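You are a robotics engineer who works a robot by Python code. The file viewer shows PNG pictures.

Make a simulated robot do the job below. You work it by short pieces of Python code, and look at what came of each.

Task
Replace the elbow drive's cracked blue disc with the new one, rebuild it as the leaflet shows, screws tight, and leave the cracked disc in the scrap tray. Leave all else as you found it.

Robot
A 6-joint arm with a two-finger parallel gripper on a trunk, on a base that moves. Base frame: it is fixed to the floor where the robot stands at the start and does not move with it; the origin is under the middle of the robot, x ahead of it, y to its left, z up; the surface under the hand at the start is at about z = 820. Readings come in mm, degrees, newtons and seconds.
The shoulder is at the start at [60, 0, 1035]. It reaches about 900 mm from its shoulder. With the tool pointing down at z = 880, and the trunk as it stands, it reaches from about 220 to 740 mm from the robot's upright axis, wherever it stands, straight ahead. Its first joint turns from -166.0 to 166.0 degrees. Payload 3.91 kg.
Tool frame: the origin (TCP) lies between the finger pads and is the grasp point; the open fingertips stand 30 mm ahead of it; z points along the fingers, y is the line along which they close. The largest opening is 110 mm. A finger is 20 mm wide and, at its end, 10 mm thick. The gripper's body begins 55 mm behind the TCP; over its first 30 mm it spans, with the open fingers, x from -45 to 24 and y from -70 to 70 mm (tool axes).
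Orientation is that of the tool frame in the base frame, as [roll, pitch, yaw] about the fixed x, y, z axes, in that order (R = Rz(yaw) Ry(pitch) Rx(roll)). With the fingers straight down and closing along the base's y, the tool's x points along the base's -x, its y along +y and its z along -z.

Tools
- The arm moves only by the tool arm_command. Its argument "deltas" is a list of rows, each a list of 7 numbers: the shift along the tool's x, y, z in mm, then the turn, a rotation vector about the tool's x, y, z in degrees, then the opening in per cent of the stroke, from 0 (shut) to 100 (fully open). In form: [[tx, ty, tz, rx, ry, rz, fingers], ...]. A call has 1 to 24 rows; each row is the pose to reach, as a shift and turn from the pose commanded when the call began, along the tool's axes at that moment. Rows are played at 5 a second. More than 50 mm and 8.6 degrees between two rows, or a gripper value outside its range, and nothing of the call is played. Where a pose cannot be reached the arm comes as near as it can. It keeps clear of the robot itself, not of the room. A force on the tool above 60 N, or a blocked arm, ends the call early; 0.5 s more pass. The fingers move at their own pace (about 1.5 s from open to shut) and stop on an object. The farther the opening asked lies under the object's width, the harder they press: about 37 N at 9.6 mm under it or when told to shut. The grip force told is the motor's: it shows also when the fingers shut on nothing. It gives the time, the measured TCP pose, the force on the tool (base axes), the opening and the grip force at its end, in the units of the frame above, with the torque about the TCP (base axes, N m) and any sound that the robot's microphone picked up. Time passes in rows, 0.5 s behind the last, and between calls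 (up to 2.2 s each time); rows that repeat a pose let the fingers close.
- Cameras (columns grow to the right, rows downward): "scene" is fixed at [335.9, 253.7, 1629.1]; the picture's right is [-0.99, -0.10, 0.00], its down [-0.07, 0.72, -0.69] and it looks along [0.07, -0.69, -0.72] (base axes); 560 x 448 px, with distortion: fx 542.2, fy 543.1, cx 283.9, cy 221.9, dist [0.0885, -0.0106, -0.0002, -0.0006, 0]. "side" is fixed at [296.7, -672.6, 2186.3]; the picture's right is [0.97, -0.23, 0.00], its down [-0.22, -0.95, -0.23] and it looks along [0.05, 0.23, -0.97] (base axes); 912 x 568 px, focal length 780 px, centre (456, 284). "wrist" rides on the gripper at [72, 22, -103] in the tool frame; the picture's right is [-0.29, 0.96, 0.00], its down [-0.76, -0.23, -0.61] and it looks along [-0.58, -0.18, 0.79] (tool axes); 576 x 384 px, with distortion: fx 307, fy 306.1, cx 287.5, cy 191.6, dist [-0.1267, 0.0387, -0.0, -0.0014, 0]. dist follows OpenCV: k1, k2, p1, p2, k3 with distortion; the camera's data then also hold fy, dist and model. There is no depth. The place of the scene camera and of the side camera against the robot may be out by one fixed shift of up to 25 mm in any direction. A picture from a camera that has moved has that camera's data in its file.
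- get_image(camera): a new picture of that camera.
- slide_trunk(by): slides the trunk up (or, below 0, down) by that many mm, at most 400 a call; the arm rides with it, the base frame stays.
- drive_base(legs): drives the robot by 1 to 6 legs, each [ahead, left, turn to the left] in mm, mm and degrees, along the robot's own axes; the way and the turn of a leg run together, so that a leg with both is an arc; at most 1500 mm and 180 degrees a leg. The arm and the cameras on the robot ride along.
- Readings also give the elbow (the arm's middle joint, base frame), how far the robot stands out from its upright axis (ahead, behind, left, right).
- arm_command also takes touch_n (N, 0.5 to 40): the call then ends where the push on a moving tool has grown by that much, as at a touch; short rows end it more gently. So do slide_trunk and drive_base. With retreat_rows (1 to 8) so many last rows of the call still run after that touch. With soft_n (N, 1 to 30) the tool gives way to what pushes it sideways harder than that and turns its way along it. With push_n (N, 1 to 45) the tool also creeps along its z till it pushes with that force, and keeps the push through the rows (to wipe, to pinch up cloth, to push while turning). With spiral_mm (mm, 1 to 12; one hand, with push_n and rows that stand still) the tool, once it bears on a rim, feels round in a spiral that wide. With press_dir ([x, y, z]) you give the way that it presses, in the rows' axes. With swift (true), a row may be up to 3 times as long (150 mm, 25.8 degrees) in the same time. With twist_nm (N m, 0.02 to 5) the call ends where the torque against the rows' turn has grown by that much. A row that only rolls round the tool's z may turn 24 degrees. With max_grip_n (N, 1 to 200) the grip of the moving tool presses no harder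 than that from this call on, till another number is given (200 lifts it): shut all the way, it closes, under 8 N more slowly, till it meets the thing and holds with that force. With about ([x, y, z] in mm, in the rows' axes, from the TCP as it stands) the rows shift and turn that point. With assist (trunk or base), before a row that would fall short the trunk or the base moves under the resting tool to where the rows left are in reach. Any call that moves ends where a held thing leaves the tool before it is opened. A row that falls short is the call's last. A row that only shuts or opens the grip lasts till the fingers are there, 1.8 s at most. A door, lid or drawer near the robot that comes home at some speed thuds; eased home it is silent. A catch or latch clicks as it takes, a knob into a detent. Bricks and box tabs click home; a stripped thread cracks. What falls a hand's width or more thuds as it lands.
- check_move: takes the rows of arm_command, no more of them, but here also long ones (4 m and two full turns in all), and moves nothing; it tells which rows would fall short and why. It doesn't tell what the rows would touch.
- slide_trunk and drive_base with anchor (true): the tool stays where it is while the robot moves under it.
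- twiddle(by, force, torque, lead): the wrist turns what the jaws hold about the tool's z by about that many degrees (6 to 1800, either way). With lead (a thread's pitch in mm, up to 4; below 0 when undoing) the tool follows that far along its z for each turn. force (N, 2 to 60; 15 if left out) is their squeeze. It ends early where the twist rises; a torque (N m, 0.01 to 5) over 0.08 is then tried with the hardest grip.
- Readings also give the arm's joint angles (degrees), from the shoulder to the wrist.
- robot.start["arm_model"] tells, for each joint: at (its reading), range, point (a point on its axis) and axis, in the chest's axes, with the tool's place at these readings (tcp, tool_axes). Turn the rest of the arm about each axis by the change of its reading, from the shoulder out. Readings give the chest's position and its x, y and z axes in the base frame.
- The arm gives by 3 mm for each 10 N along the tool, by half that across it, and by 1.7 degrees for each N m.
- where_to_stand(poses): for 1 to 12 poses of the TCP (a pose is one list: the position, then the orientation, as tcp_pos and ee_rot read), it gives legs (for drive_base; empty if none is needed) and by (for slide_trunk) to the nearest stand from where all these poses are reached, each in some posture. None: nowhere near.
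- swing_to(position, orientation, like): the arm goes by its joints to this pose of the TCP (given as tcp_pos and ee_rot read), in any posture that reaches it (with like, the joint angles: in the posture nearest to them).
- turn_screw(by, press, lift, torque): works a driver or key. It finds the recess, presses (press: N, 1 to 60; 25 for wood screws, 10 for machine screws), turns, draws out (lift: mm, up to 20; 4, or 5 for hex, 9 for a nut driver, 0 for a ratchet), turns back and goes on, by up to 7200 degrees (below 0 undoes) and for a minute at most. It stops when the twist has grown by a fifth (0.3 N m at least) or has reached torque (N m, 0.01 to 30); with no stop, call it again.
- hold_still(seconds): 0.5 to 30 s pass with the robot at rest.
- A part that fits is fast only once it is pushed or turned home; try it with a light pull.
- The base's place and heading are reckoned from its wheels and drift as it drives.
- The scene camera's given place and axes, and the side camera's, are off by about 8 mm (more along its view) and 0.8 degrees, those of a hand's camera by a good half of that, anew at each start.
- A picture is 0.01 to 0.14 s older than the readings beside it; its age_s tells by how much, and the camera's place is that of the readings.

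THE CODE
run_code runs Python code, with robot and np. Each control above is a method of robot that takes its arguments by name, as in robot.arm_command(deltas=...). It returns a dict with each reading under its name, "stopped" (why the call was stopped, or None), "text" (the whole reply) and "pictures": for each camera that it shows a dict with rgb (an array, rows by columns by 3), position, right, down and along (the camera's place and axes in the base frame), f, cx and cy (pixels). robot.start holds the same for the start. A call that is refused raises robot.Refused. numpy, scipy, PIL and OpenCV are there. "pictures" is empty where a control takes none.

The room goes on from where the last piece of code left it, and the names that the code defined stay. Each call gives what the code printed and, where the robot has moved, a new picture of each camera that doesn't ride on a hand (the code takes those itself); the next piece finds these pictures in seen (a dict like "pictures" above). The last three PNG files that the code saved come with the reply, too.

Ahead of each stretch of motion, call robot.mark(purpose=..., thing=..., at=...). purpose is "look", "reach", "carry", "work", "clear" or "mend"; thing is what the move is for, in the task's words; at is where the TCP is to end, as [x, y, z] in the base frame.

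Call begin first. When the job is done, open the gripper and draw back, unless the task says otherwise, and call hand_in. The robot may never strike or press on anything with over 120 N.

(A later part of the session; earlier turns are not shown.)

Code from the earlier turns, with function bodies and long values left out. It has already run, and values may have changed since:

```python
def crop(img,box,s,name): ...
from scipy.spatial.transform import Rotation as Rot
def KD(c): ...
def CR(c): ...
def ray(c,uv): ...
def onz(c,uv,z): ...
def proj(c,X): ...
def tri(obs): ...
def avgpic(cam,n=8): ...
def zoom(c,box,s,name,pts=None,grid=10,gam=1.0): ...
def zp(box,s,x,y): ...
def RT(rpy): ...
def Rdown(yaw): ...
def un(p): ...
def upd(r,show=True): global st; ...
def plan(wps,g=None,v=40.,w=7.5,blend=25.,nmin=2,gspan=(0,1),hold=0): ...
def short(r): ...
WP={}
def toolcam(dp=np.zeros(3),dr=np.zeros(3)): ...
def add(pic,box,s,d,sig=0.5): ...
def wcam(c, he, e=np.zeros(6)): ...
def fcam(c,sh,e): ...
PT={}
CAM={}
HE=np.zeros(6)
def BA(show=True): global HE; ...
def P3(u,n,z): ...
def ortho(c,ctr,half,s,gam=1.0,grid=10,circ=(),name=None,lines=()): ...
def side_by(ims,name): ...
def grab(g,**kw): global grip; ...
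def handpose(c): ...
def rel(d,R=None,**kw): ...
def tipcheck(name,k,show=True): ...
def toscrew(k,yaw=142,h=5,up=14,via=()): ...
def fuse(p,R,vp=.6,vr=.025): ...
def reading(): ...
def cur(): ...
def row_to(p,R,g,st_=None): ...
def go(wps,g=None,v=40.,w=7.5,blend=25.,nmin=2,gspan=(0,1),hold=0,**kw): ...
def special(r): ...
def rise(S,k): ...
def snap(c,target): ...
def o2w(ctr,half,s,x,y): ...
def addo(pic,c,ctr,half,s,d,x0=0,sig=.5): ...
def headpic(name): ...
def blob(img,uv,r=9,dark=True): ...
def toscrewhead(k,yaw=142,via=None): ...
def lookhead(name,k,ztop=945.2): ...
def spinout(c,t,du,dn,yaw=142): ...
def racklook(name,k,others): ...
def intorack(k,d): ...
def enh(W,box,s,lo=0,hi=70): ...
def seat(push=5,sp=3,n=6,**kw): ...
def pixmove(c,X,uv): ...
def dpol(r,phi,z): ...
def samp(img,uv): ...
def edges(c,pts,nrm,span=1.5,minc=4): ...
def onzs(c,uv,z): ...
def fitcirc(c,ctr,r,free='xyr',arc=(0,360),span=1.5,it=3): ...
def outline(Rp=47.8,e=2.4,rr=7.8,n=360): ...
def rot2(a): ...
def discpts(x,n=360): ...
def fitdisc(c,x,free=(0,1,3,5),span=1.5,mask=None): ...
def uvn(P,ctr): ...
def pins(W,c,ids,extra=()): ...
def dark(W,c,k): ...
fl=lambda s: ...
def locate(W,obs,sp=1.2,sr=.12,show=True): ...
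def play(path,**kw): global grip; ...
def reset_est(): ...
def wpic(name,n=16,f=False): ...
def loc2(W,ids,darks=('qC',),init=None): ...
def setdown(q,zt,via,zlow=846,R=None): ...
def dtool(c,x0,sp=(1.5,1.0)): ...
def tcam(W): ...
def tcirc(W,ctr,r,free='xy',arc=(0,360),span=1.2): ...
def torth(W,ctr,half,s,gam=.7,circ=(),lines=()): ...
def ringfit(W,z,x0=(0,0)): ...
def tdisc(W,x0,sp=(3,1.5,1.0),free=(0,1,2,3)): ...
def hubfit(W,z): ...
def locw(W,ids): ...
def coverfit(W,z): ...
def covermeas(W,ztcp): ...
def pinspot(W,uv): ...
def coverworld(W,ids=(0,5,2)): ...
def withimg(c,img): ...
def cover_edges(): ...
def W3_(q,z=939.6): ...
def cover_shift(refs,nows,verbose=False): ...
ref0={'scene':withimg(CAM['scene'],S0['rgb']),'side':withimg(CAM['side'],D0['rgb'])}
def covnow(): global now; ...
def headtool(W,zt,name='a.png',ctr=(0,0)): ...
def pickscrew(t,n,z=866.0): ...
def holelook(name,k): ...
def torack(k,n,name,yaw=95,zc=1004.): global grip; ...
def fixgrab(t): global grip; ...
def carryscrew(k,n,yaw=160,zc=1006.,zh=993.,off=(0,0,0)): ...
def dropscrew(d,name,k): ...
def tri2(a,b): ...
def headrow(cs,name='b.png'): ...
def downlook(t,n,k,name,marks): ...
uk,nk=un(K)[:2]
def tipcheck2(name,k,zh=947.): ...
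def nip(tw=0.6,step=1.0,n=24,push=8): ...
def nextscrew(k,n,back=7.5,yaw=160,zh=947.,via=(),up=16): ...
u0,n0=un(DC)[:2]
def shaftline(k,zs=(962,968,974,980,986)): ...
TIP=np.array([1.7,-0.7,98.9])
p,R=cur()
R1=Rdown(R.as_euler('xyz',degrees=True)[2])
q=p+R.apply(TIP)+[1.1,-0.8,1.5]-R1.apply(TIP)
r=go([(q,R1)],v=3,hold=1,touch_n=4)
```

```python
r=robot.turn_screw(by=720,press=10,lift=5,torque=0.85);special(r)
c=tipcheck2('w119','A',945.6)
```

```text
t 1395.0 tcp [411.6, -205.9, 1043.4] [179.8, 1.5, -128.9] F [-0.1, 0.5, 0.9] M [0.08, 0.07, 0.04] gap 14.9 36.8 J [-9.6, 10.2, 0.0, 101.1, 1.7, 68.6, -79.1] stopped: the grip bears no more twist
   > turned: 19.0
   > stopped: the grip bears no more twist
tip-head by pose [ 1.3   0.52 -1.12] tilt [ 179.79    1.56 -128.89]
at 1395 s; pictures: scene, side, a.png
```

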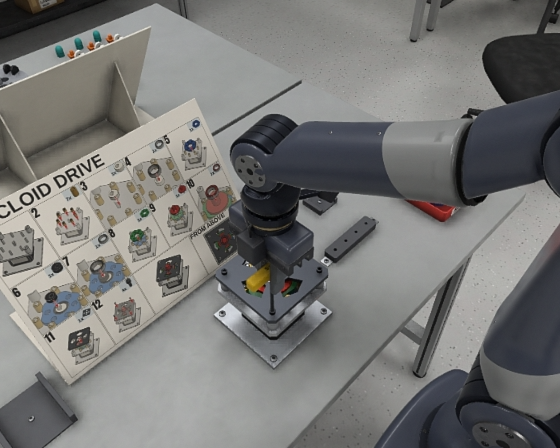

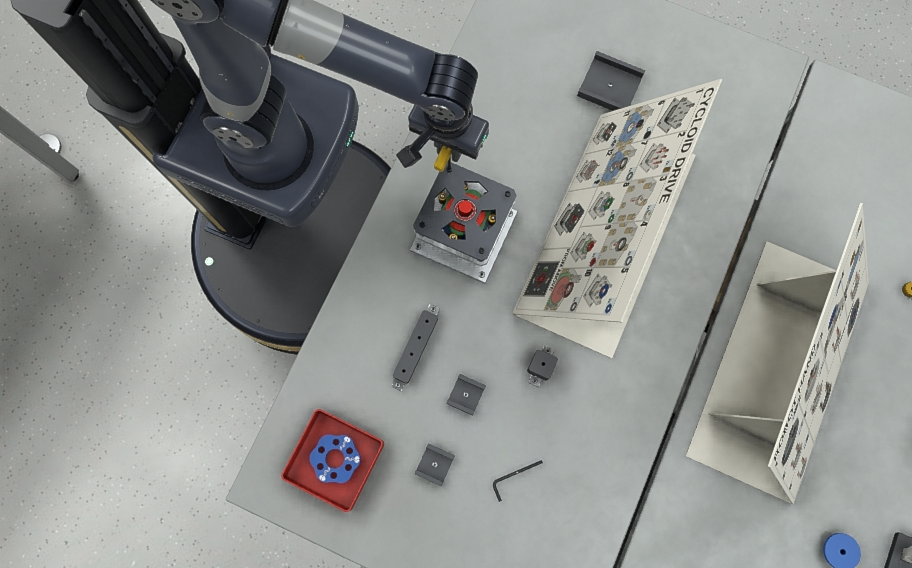

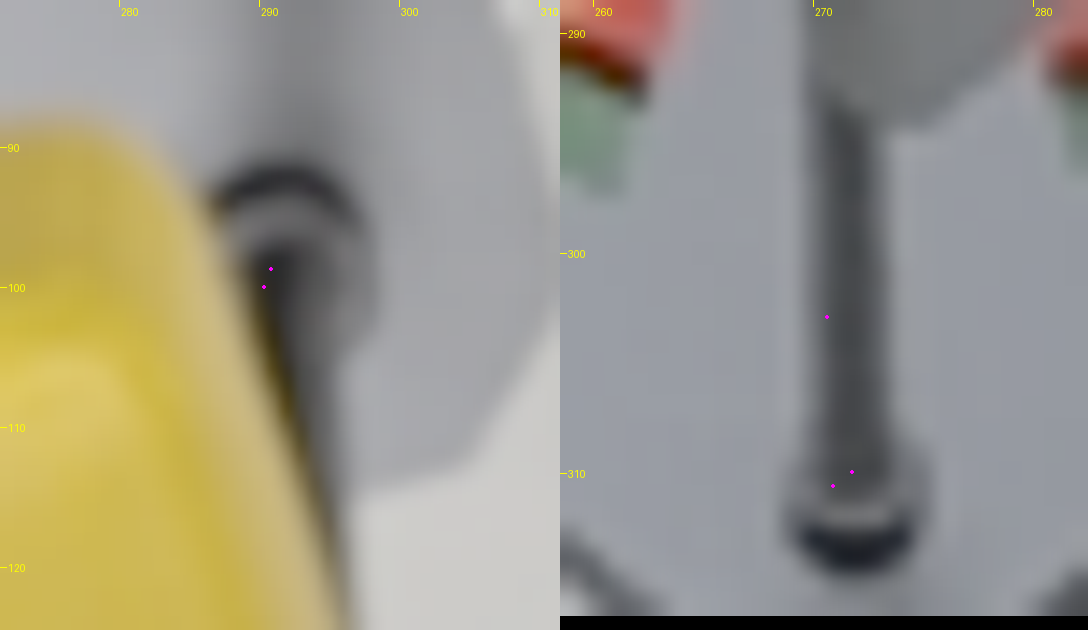

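```python
r=nip(tw=0.8,step=1.0,n=20)
```

```text
t 1400.3 tcp [411.9, -205.6, 1043.3] [179.8, 1.4, -145.9] F [-1.2, 2.1, 0.8] M [0.03, 0.0, 0.26] gap 15.0 36.9 J [-9.9, 10.1, 0.0, 101.3, 1.4, 68.2, -61.7] stopped: stopped in row 20: the torque grew by the amount asked; the commanded pose is now the measured one
   > joints allow a turn about the tool's z of: [230.0, -110.0]
   > stopped in row 20: the torque grew by the amount asked; the commanded pose is now the measured one
rolled [ 0.43  0.04 16.99]
at 1400 s; pictures: scene, side
```

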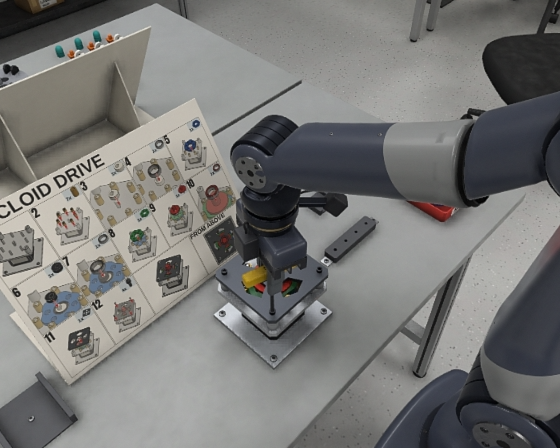

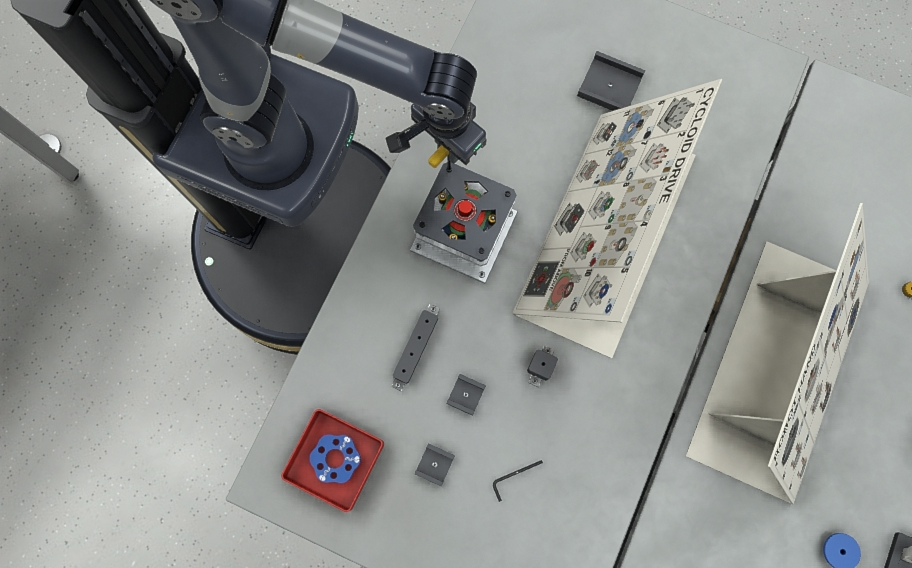

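```python
r=nextscrew('B',3,back=2.5,yaw=216,zh=946.5)
c=tipcheck2('w120','B',946.5);shaftline('B',(955,960,965,970,975,980))
```

```text
t 1401.6 tcp [412.9, -205.3, 1055.2] [-179.8, 1.4, -143.9] F [-0.2, 0.4, -0.3] M [-0.01, -0.02, 0.04] gap 14.9 37.5 J [-9.9, 9.0, 0.0, 100.2, 1.3, 70.0, -63.8] stopped: None
   > joints allow a turn about the tool's z of: [230.0, -100.0]
   reading-aim [ 1.07  0.26 -0.1 ] [-0.28 -0.19 -0.51]
t 1403.5 tcp [495.5, -269.2, 1049.0] [-179.8, -0.2, -144.4] F [0.3, 0.3, 0.0] M [-0.03, 0.0, -0.03] gap 14.9 36.9 J [-8.0, 25.2, 0.0, 81.0, -0.2, 73.8, -64.6] stopped: None
   > mean force: [0.17, -0.11, -0.29]
   > joints allow a turn about the tool's z of: [230.0, -100.0]
   reading-aim [-0.92  1.27 -1.4 ] [-0.28  0.05 -0.4 ]
tip-head by pose [-0.7   0.81  3.6 ] tilt [-179.82   -0.17 -144.37]
shaft x - post x at z: [[955.52, -2.91], [960.52, -2.62], [965.36, -1.25], [970.09, 0.76], [975.16, -0.59], [980.04, -0.62]]
at 1404 s; pictures: scene, side, a.png
```

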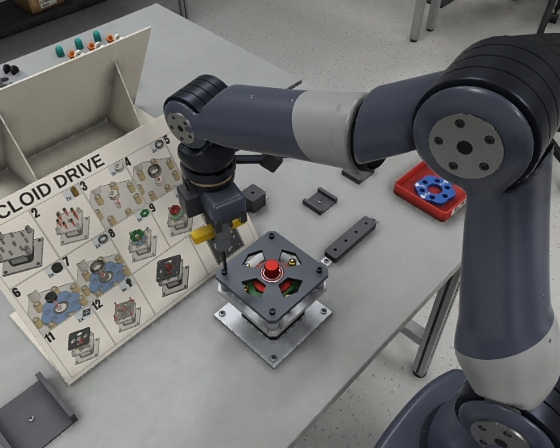

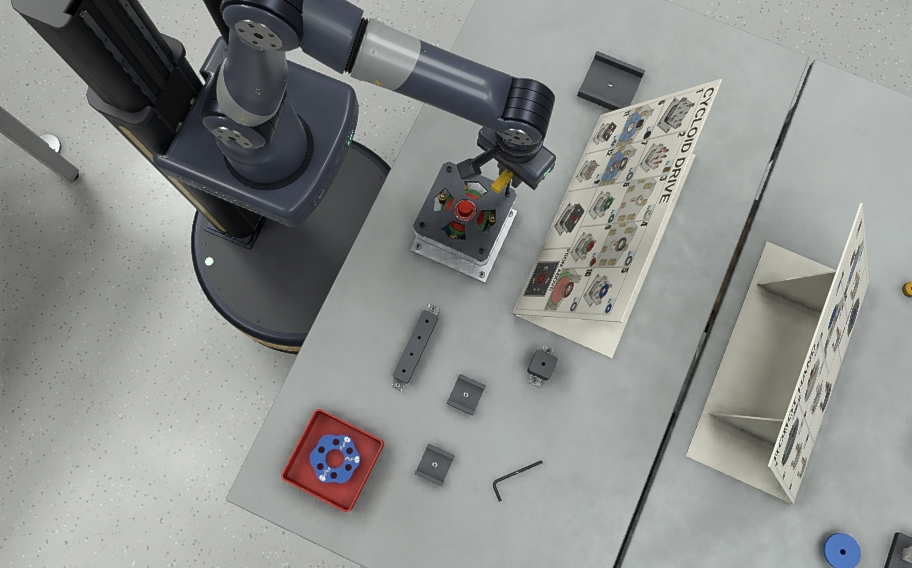

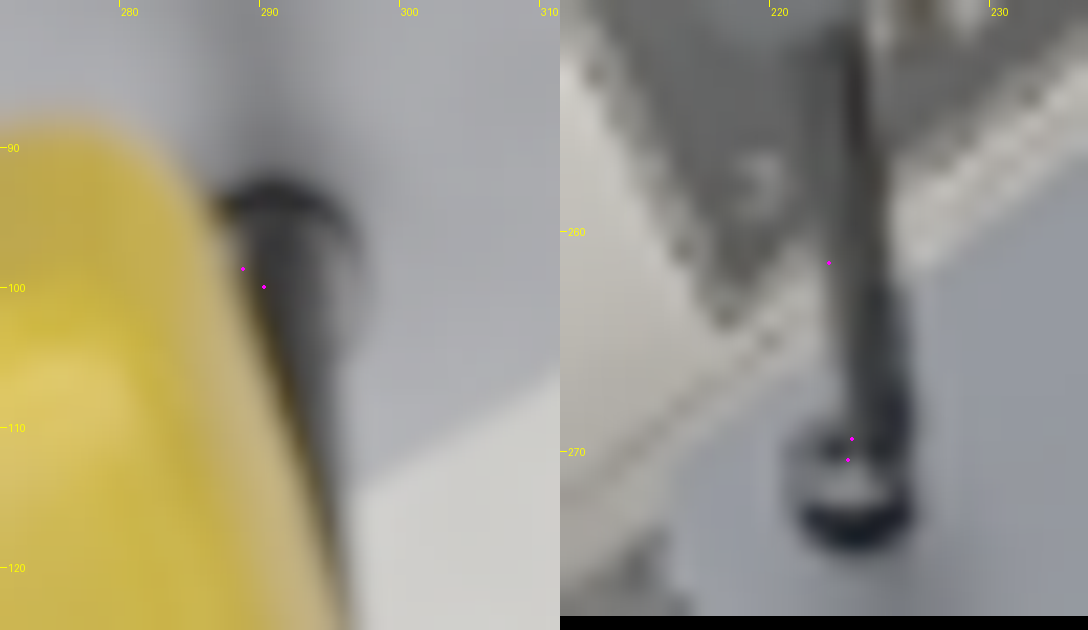

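```python
W=WP['w120'];t=onz(tcam(W),(290.5,98.2),98.9);h=onz(tcam(W),(291.5,99.3),103.);print(t,h)
TIP=np.array([3.0,-0.5,98.9])
p,R=cur();q=p+R.apply([-2.6,0.3,-0.8])
r=go([(q,None)],v=3,hold=1,touch_n=4)
c=tipcheck2('w121','B',946.5);shaftline('B',(953,955,958,960))
```

```text
[ 2.89 -0.24 98.9 ] [  0.47  -0.2  103.  ]
t 1404.5 tcp [497.2, -266.7, 1049.8] [-179.9, -0.2, -144.4] F [0.3, -0.1, -0.2] M [0.01, 0.01, 0.02] gap 14.9 37.0 J [-8.3, 25.2, 0.0, 80.8, -0.2, 74.0, -64.2] stopped: None
   > joints allow a turn about the tool's z of: [230.0, -100.0]
   reading-aim [-0.94  1.72 -1.08] [-0.15  0.1  -0.33]
tip-head by pose [-0.73  2.3   4.04] tilt [-179.96   -0.19 -144.34]
shaft x - post x at z: [[952.75, -0.93], [955.28, -0.89], [957.85, -1.27], [960.34, -0.99]]
at 1405 s; pictures: scene, side, a.png
```

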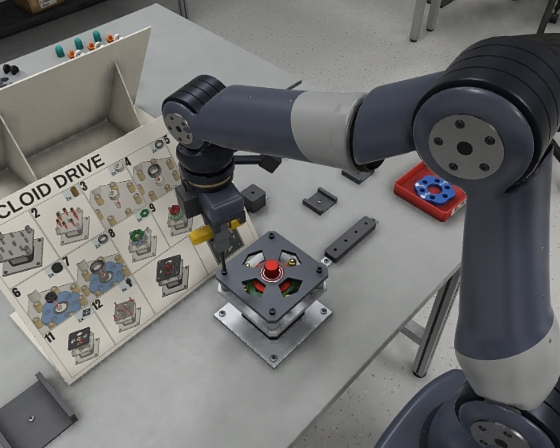

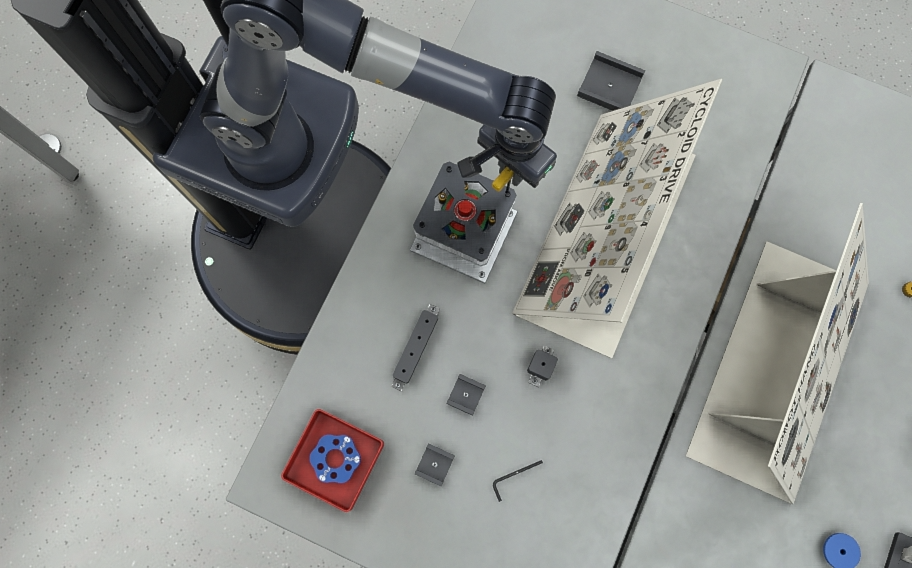

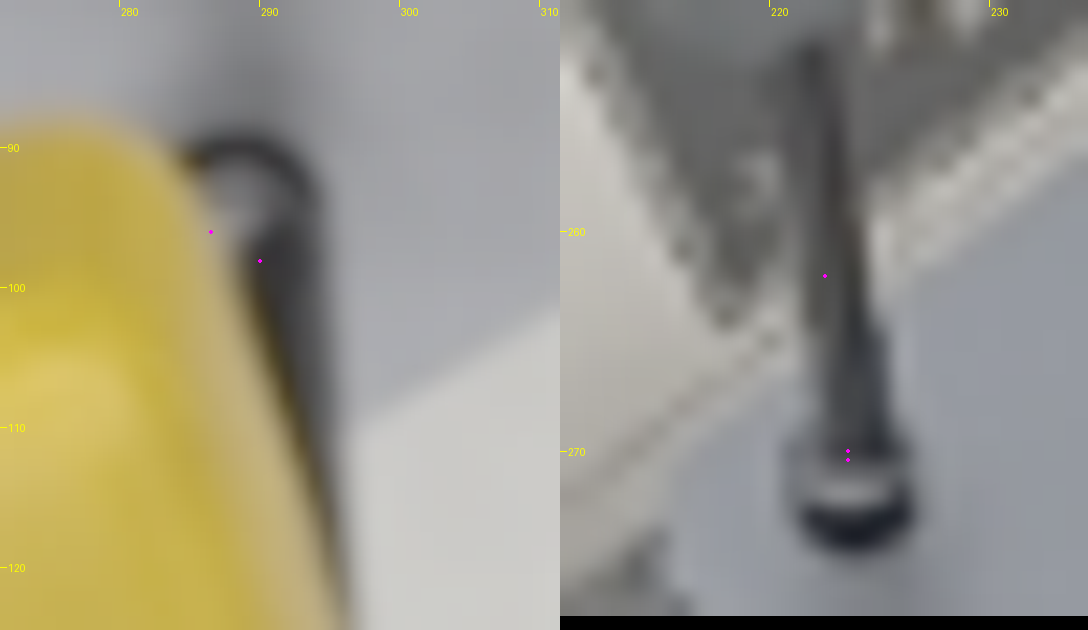

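```python
r=robot.turn_screw(by=900,press=10,lift=5,torque=0.85);special(r)
c=tipcheck2('w122','B',945.6);shaftline('B',(953,955,958,960))
```

```text
t 1466.3 tcp [496.1, -272.4, 1047.2] [179.9, 1.8, 7.8] F [0.5, -0.2, -0.4] M [-0.01, 0.02, -0.04] gap 14.9 37.1 J [-8.1, 26.0, 0.0, 80.0, -1.1, 75.4, 143.5] stopped: None
   > turned: 450.0
tip-head by pose [-0.79  0.11  2.69] tilt [179.91   1.87   7.84]
shaft x - post x at z: [[952.7, -0.48], [955.23, -0.4], [957.8, -0.85], [960.26, -0.3]]
at 1466 s; pictures: scene, side, a.png
```

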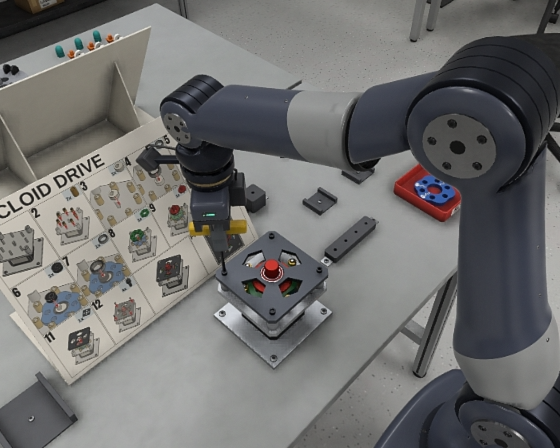

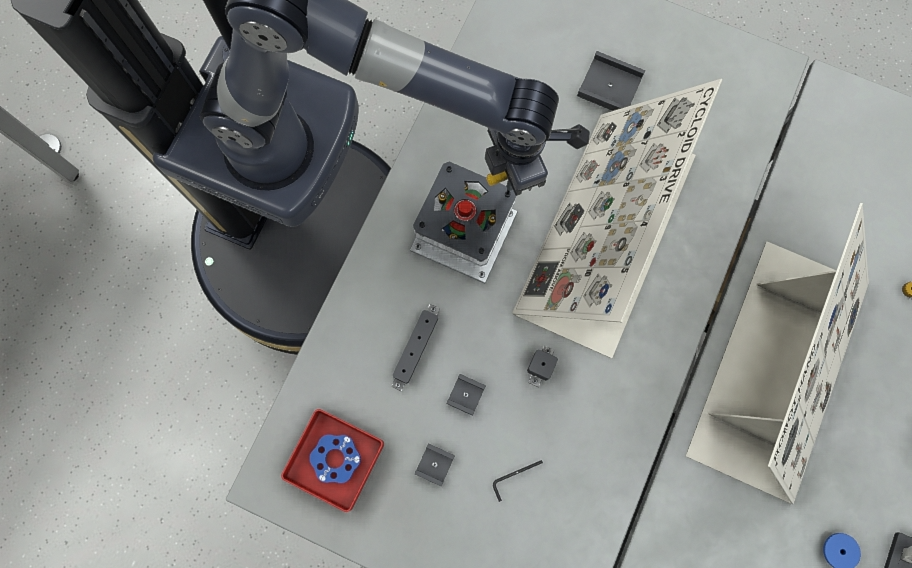

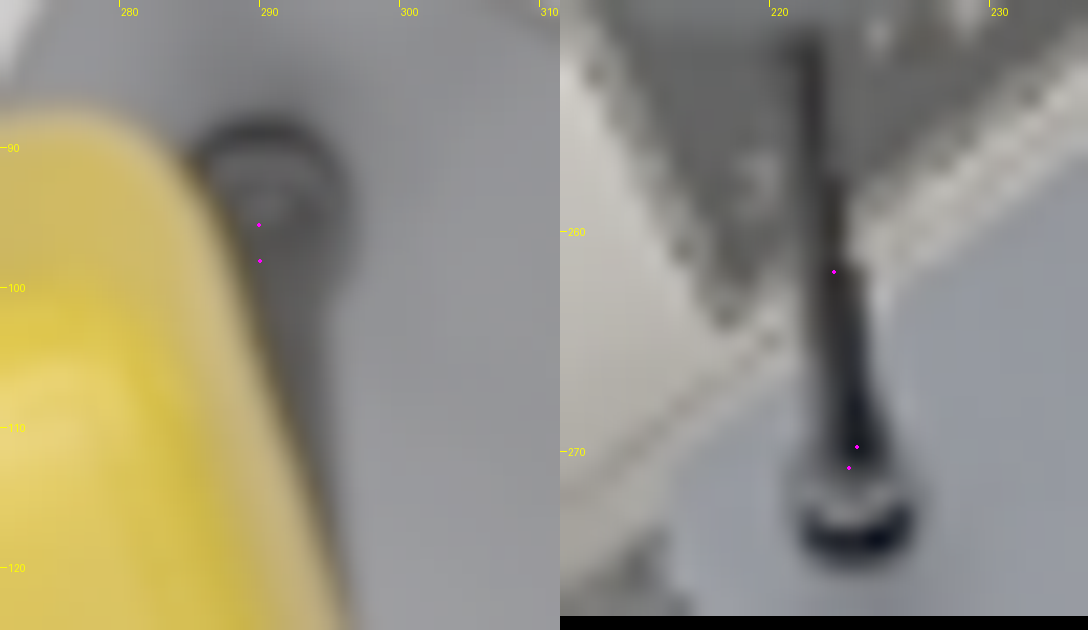

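```python
def again(d=(0,0,1.5)):
    p,R=cur();R1=Rdown(R.as_euler('xyz',degrees=True)[2])
    q=p+R.apply(TIP)+d-R1.apply(TIP)
    go([(q,R1)],v=3,hold=1,touch_n=4)
    r=robot.turn_screw(by=720,press=10,lift=5,torque=0.85);return special(r)
r=again((0.5,0,1.5))
c=tipcheck2('w123','B',945.6)
```

```text
t 1467.3 tcp [491.3, -272.4, 1048.1] [179.9, 0.2, 7.9] F [-0.9, -0.1, -0.5] M [-0.01, 0.0, -0.01] gap 14.9 37.2 J [-7.4, 25.0, 0.0, 81.3, -0.1, 73.7, 142.6] stopped: None
   > joints allow a turn about the tool's z of: [30.0, -310.0]
   reading-aim [-2.24  0.59 -0.55] [-0.13  0.18  0.1 ]
t 1482.2 tcp [497.9, -268.7, 1042.3] [179.7, 1.2, -122.3] F [-1.1, 0.1, -0.1] M [0.02, 0.1, 0.02] gap 14.9 37.2 J [-7.3, 25.8, 0.0, 81.3, 1.4, 73.1, -87.7] stopped: the grip bears no more twist
   > turned: 19.0
   > stopped: the grip bears no more twist
tip-head by pose [ 1.57  2.28 -1.89] tilt [ 179.7     1.35 -122.34]
at 1482 s; pictures: scene, side, a.png
```

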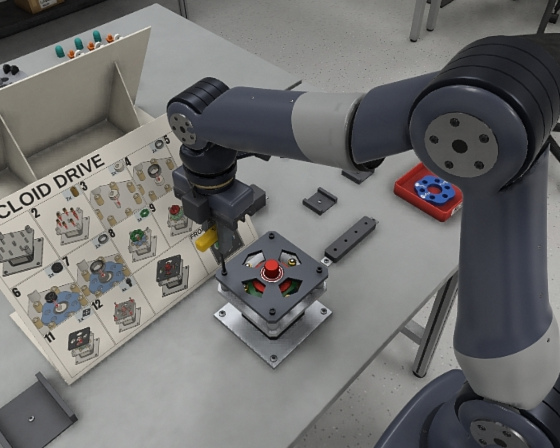

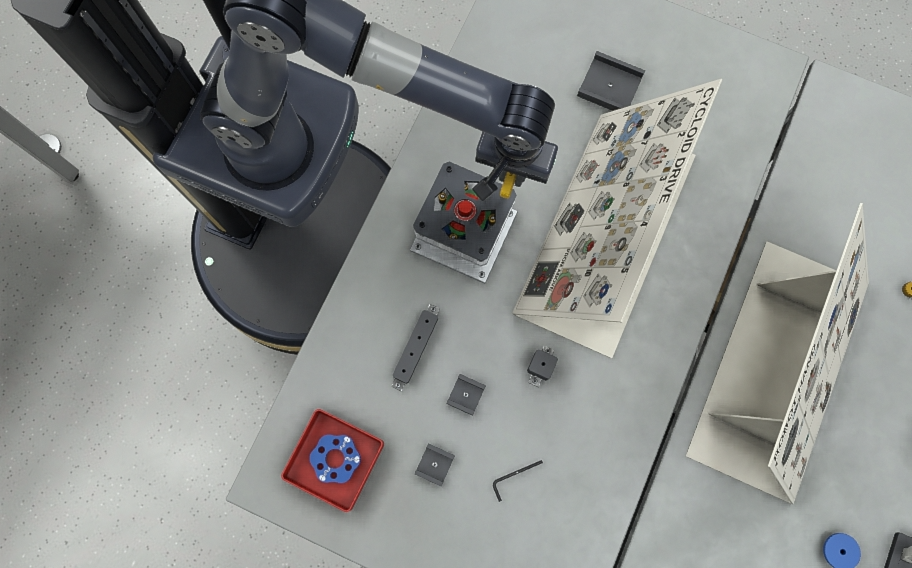

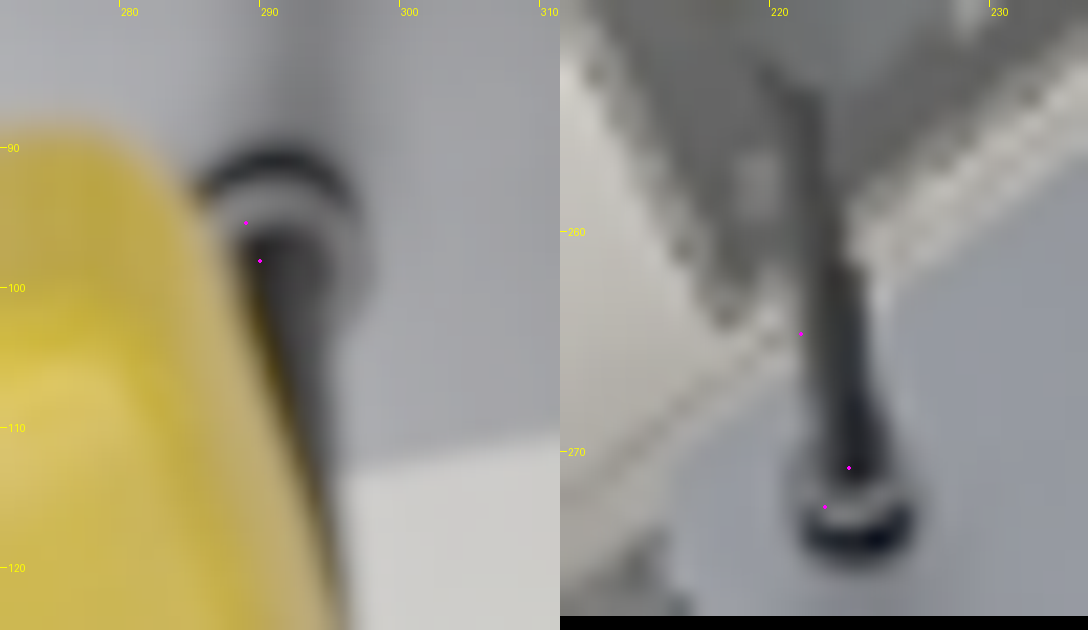

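```python
PT['qD_']=PT['qD']+[0.8,1.0,0]
r=nextscrew('D_',4,back=1.0,yaw=228,zh=947.,via=[P3(u0+28,n0+28,14),P3(u0-28,n0-28,14)])
c=tipcheck2('w124','D',946.8);shaftline('D',(953,955,958,960,965,970))
```

```text
t 1483.6 tcp [496.2, -270.2, 1055.2] [179.7, 1.4, -121.1] F [-0.6, -0.1, -1.4] M [0.04, -0.02, 0.0] gap 14.9 36.5 J [-7.2, 25.0, 0.0, 80.3, 1.5, 74.9, -89.1] stopped: None
   > joints allow a turn about the tool's z of: [260.0, -80.0]
   reading-aim [-1.65 -1.52  0.9 ] [ 0.18 -0.08  0.2 ]
t 1485.9 tcp [345.8, -290.3, 1051.0] [-179.9, 0.2, -131.7] F [0.4, 0.1, -1.1] M [0.0, 0.0, -0.02] gap 14.9 37.3 J [7.9, 9.1, 0.0, 100.9, 0.2, 69.9, -93.2] stopped: None
   > mean force: [0.22, -0.18, -0.32]
   > joints allow a turn about the tool's z of: [260.0, -80.0]
   reading-aim [-0.99 -3.81  0.1 ] [ 0.08 -0.21  0.3 ]
tip-head by pose [ 0.69 -1.79  5.41] tilt [-179.99    0.29 -131.75]
shaft x - post x at z: [[952.79, -0.01], [955.31, 0.1], [957.75, 0.8], [960.26, 0.9], [965.1, 2.25], [970.36, -0.39]]
at 1486 s; pictures: scene, side, a.png
```

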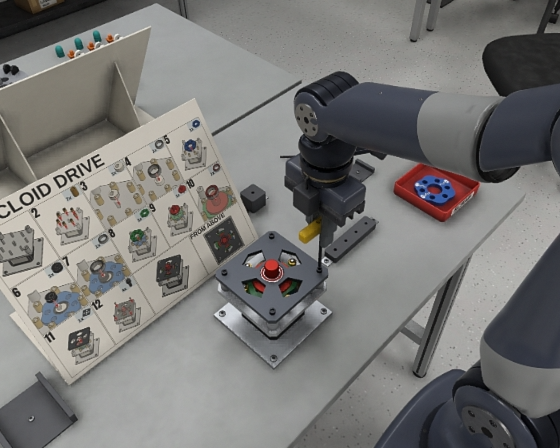

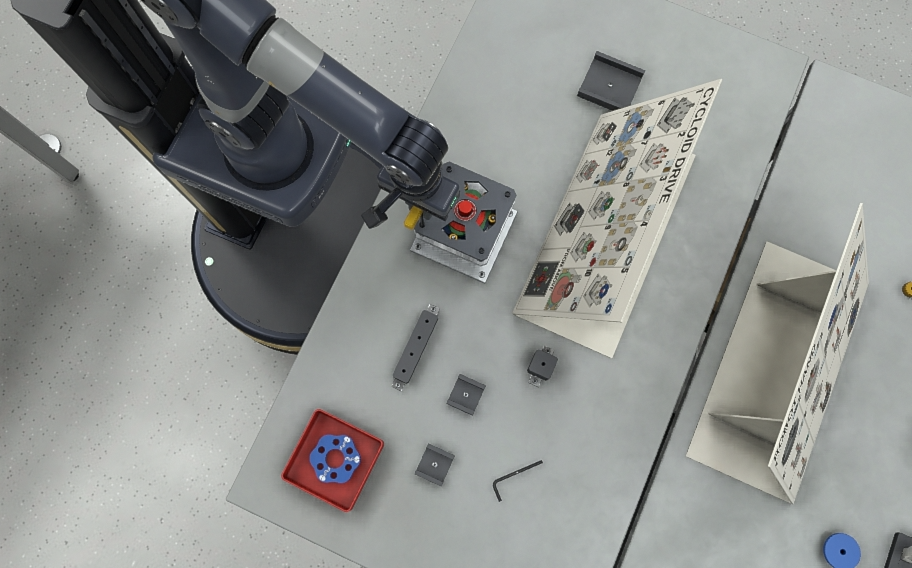

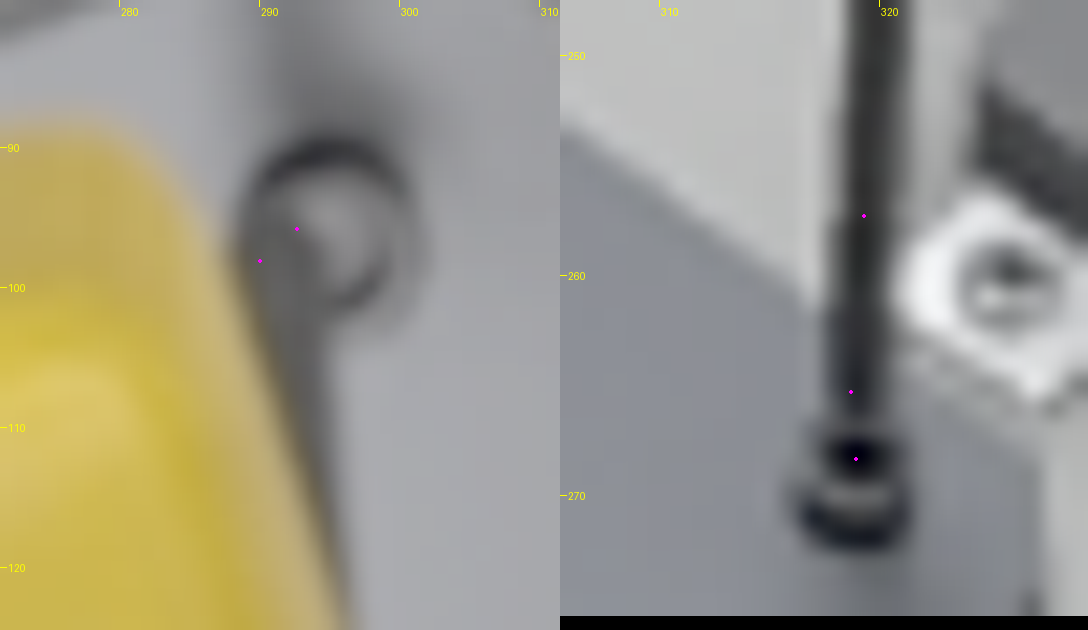

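```python
W=WP['w124'];t=onz(tcam(W),(290.6,98.2),98.9);h=onz(tcam(W),(295.3,96.8),104.3);print(t,h)
p,R=cur();d=(h-t)*0.85;q=p+R.apply([d[0],d[1],0.3])
r=go([(q,None)],v=3,hold=1,touch_n=4)
c=tipcheck2('w125','D',946.8);shaftline('D',(953,955))
```

```text
[ 2.87 -0.17 98.9 ] [  0.98   2.72 104.3 ]
t 1487.2 tcp [346.1, -286.0, 1050.4] [-179.9, 0.2, -131.7] F [-0.1, -0.8, 0.2] M [0.02, -0.01, -0.02] gap 14.9 36.9 J [7.4, 8.6, 0.0, 101.4, 0.2, 69.9, -92.8] stopped: None
   > joints allow a turn about the tool's z of: [260.0, -80.0]
   reading-aim [ 0.29 -1.47 -0.22] [ 0.07 -0.17  0.25]
tip-head by pose [0.57 2.13 4.01] tilt [-179.89    0.3  -131.68]
shaft x - post x at z: [[952.77, 0.12], [955.32, 0.01]]
at 1487 s; pictures: scene, side, a.png
```

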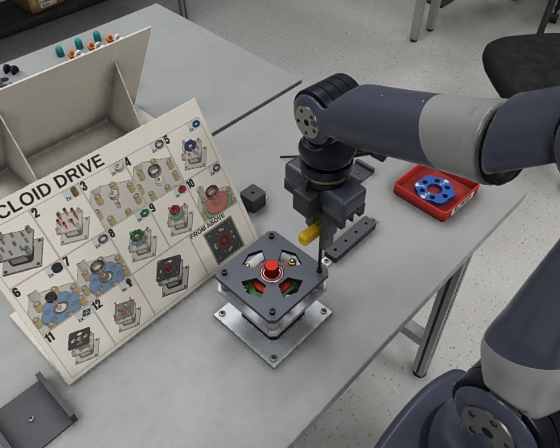

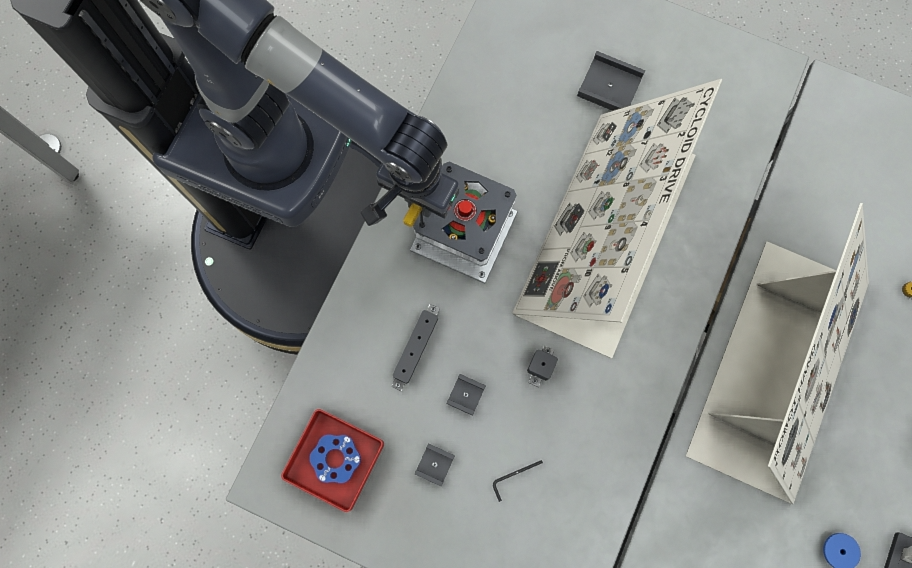

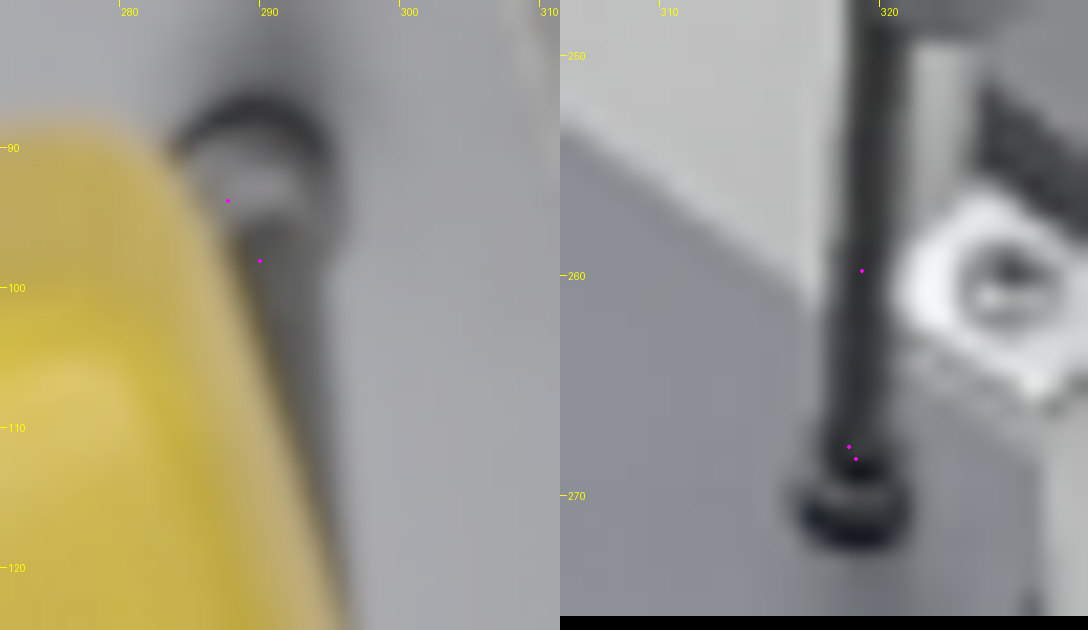

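```python
r=robot.turn_screw(by=900,press=10,lift=5,torque=0.85);special(r)
c=tipcheck2('w126','D',945.6);shaftline('D',(953,955))
```

```text
t 1536.6 tcp [342.8, -291.3, 1041.2] [180.0, 1.9, 34.6] F [-0.7, 0.0, 1.5] M [-0.02, 0.02, 0.03] gap 14.9 36.8 J [7.0, 9.6, 0.0, 101.8, -2.0, 68.9, 102.1] stopped: the grip bears no more twist
   > turned: 628.0
   > stopped: the grip bears no more twist
tip-head by pose [-2.29 -0.98 -2.26] tilt [-179.99    1.99   34.63]
shaft x - post x at z: [[952.77, 0.2], [955.31, 0.12]]
at 1537 s; pictures: scene, side, a.png
```

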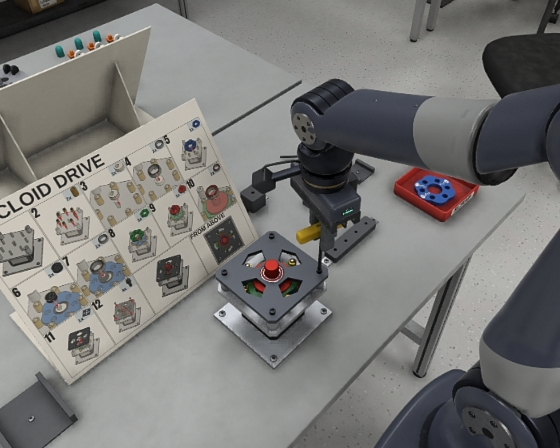

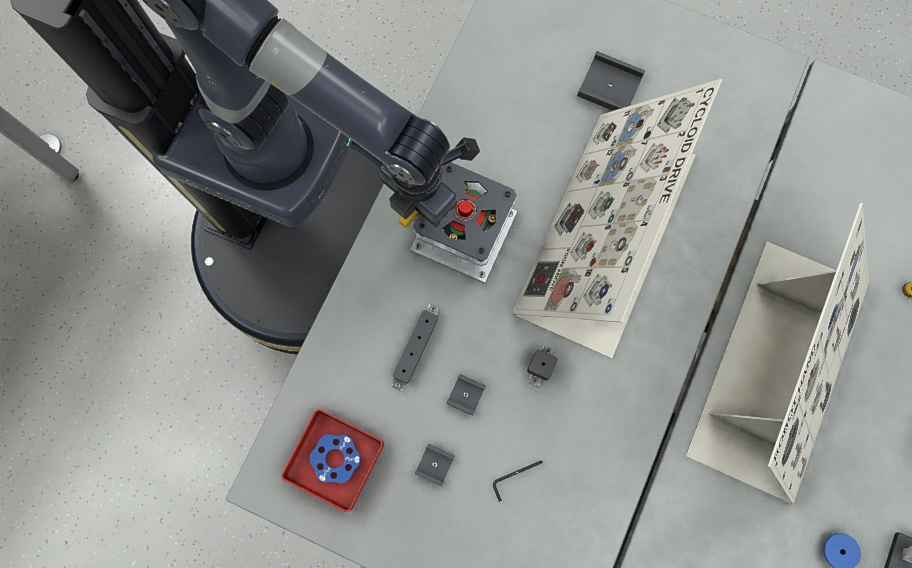

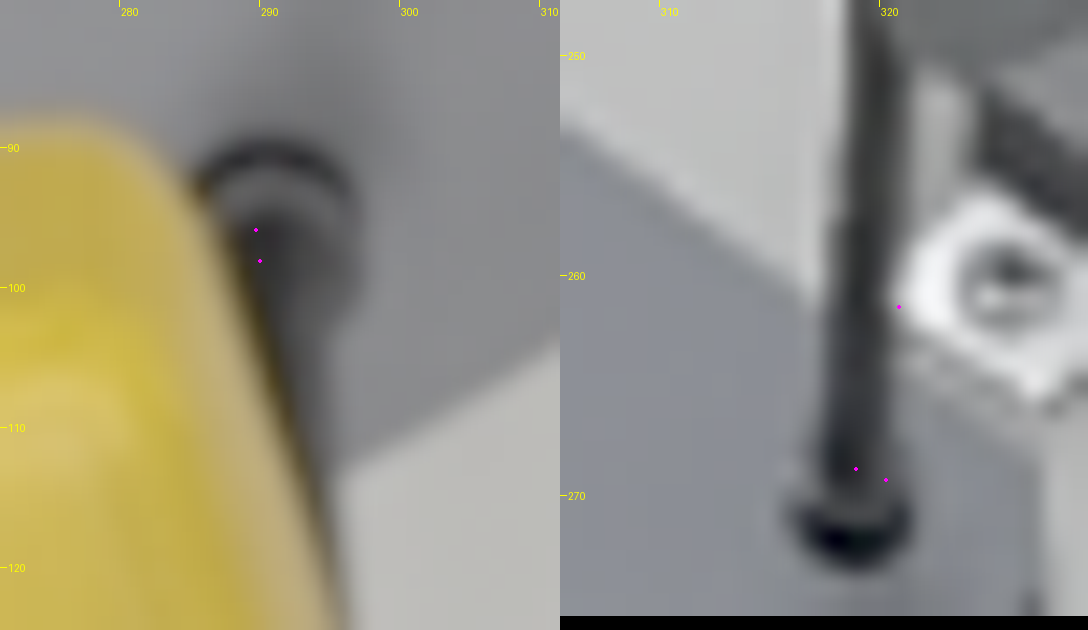

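```python
TIP=np.array([3.2,-0.3,98.9])
def RK(y): return Rot.from_euler('xyz',[180,1.9,y],degrees=True)
p,R=cur();R1=RK(232)
q=PT['Thole']+[0.5,1.0,6.5]-R1.apply(TIP)
robot.mark(purpose='carry',thing='5 mm hex key',at=[float(q[0]),float(q[1]),917.5])
r=go([(p+[0,0,5],None),(p+[0,0,12],None),(p+[0,0,22],RK(42)),(P3(-68,520,1064),RK(115)),(P3(-112,595,1050),RK(185)),(P3(uk-3,660,1020),R1),(np.r_[q[:2],985],None),(q,None)],v=28,w=8.2,blend=8,hold=2)
W=wpic('w127');c=wcam(W,HE);H=PT['Thole'];t=c['tcp']+c['R'].apply(TIP);print('tip-hole by pose',t-H)
S=avgpic('scene',24);s=proj(CAM['scene'],H)[0].astype(int)
side_by([zoom(W,(272,80,312,125),12,'a.png',gam=.5,pts=proj(c,[H,t])),zoom(WP['w14'],(272,80,312,125),12,'a.png',gam=.5),zoom(S,(s[0]-12,s[1]-18,s[0]+12,s[1]+8),21,'a.png',gam=.5,pts=proj(CAM['scene'],[H,t,t+[0,0,20]]))],'a.png')
headrow(withimg(CAM['scene'],S['rgb']));headrow(ref0['scene'],'c.png')
```

```text
t 1542.3 tcp [423.2, -490.0, 1033.5] [179.9, 1.9, -145.9] F [-0.3, 0.3, -0.4] M [0.01, 0.02, 0.02] gap 14.9 37.1 J [17.9, 40.2, 0.0, 60.7, 1.9, 79.1, -89.5] stopped: None
   > joints allow a turn about the tool's z of: [260.0, -80.0]
   reading-aim [-0.28  0.89  2.39] [ 0.08  0.06 -0.49]
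t 1544.2 tcp [490.2, -549.8, 959.3] [-180.0, 2.1, -128.1] F [-0.1, -0.3, -1.8] M [0.01, -0.04, 0.04] gap 14.9 37.0 J [16.0, 59.5, 0.0, 39.2, 1.9, 81.7, -105.1] stopped: None
   > mean force: [-0.37, 0.0, -1.11]
   > joints allow a turn about the tool's z of: [270.0, -60.0]
   reading-aim [-1.57  1.31  1.5 ] [ 0.16 -0.12 -0.1 ]
tip-hole by pose [-0.28  2.62  7.7 ]
at 1544 s; pictures: scene, side, a.png, b.png, c.png
```

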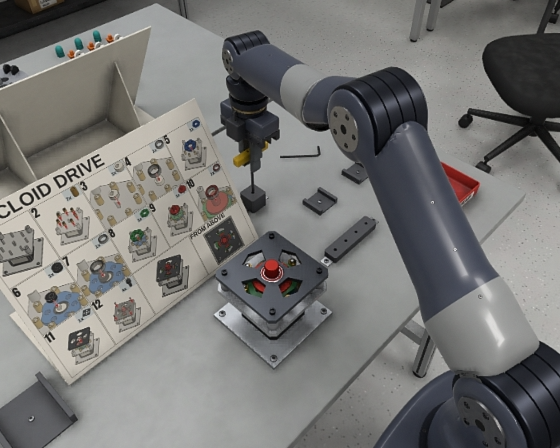

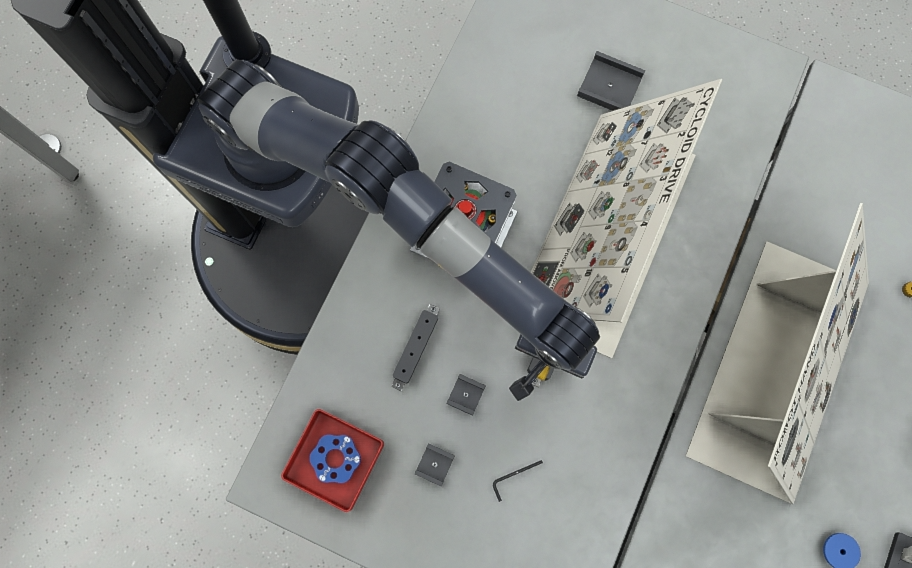

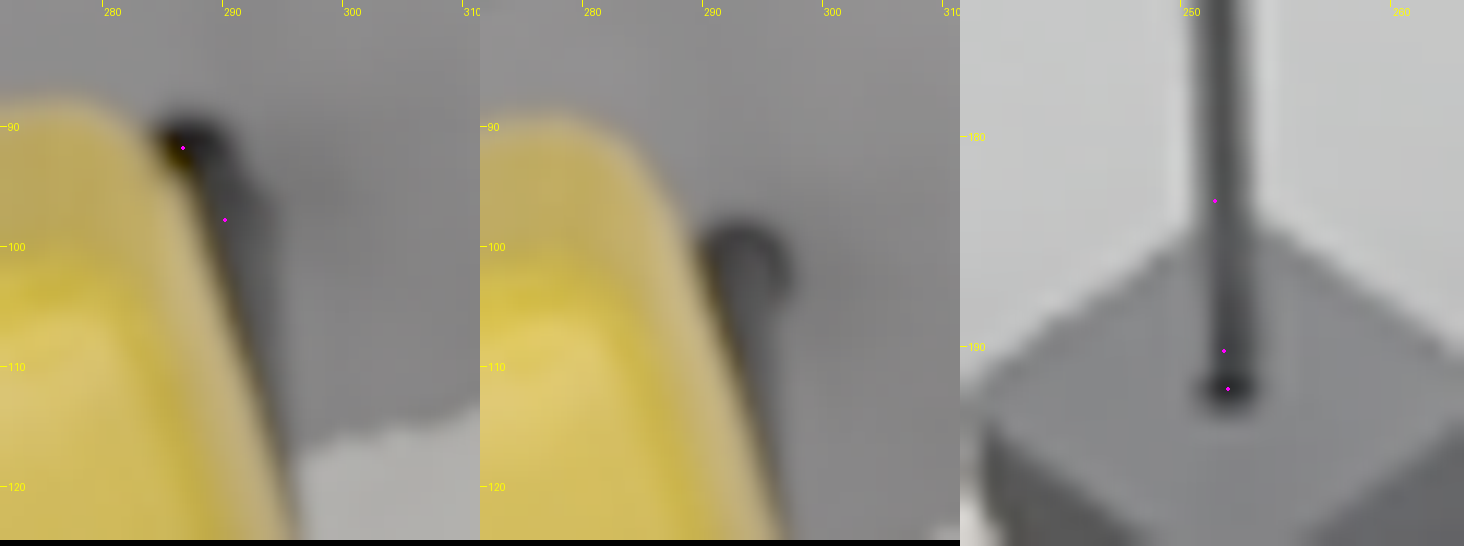

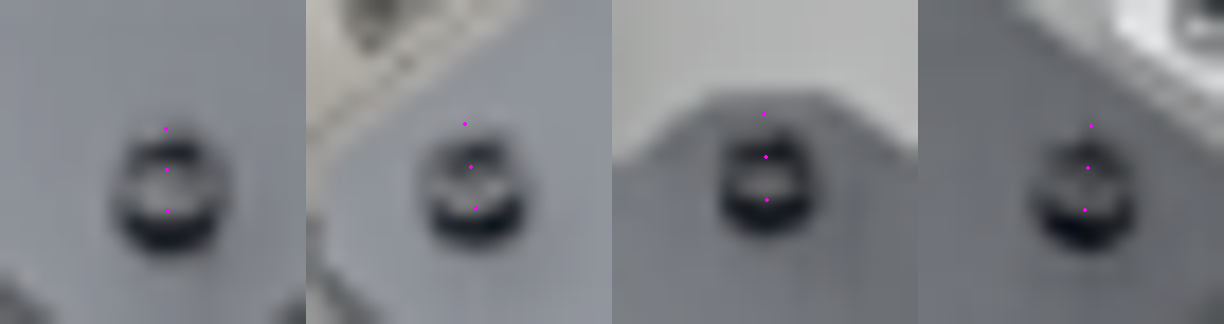

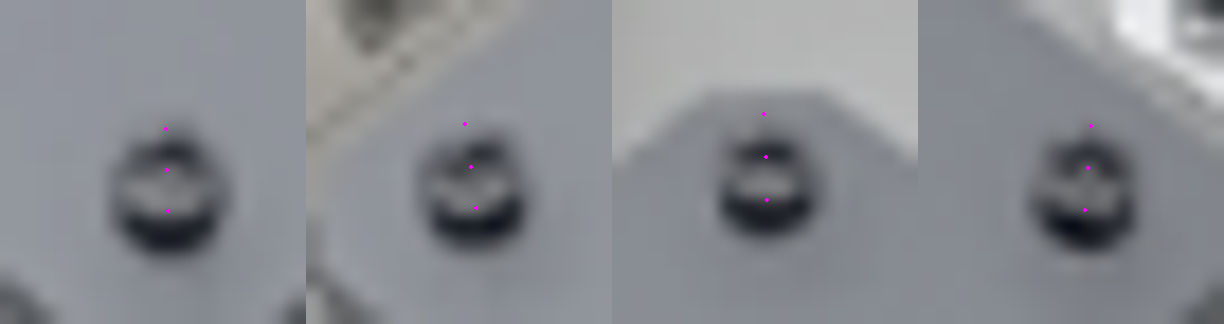

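```python
c=wcam(W,HE);Hh=onz(c,(287.2,93.0),852.3);t=c['tcp']+c['R'].apply(onz(tcam(W),(290.5,98.0),98.9));d=Hh-t;print(d)
p,R=cur();q=p+np.r_[d[:2]*0.75,0]
r=go([(q-[0,0,3],None),(q-[0,0,12],None)],v=2.5,blend=1,touch_n=3)
print(cur()[0])
if not r['stopped']:
    p,R=cur();r=go([(np.r_[p[:2],916.],None)],v=6,hold=1,touch_n=4)
W=wpic('w128');zoom(W,(200,40,400,240),4,'a.png',gam=.6,grid=20)
```

```text
[ 0.79 -2.08 -7.75]
t 1545.8 tcp [491.3, -553.1, 948.1] [179.9, 2.0, -128.2] F [0.7, 0.3, -0.2] M [0.01, -0.02, 0.02] gap 14.9 36.8 J [16.0, 60.7, 0.0, 39.0, 1.9, 80.7, -105.2] stopped: None
   > joints allow a turn about the tool's z of: [270.0, -60.0]
   reading-aim [-0.69 -0.75  1.94] [ 0.11  0.04 -0.18]
[ 491.85 -552.5   946.55]
t 1547.8 tcp [491.7, -553.5, 918.2] [-179.9, 1.9, -128.0] F [0.4, 1.5, 0.7] M [-0.04, -0.04, 0.0] gap 14.9 37.3 J [16.1, 62.3, 0.0, 41.1, 2.0, 76.9, -105.3] stopped: None
   > joints allow a turn about the tool's z of: [270.0, -60.0]
   reading-aim [-0.15 -1.    2.2 ] [-0.11 -0.06  0.04]
at 1548 s; pictures: scene, side, a.png
```

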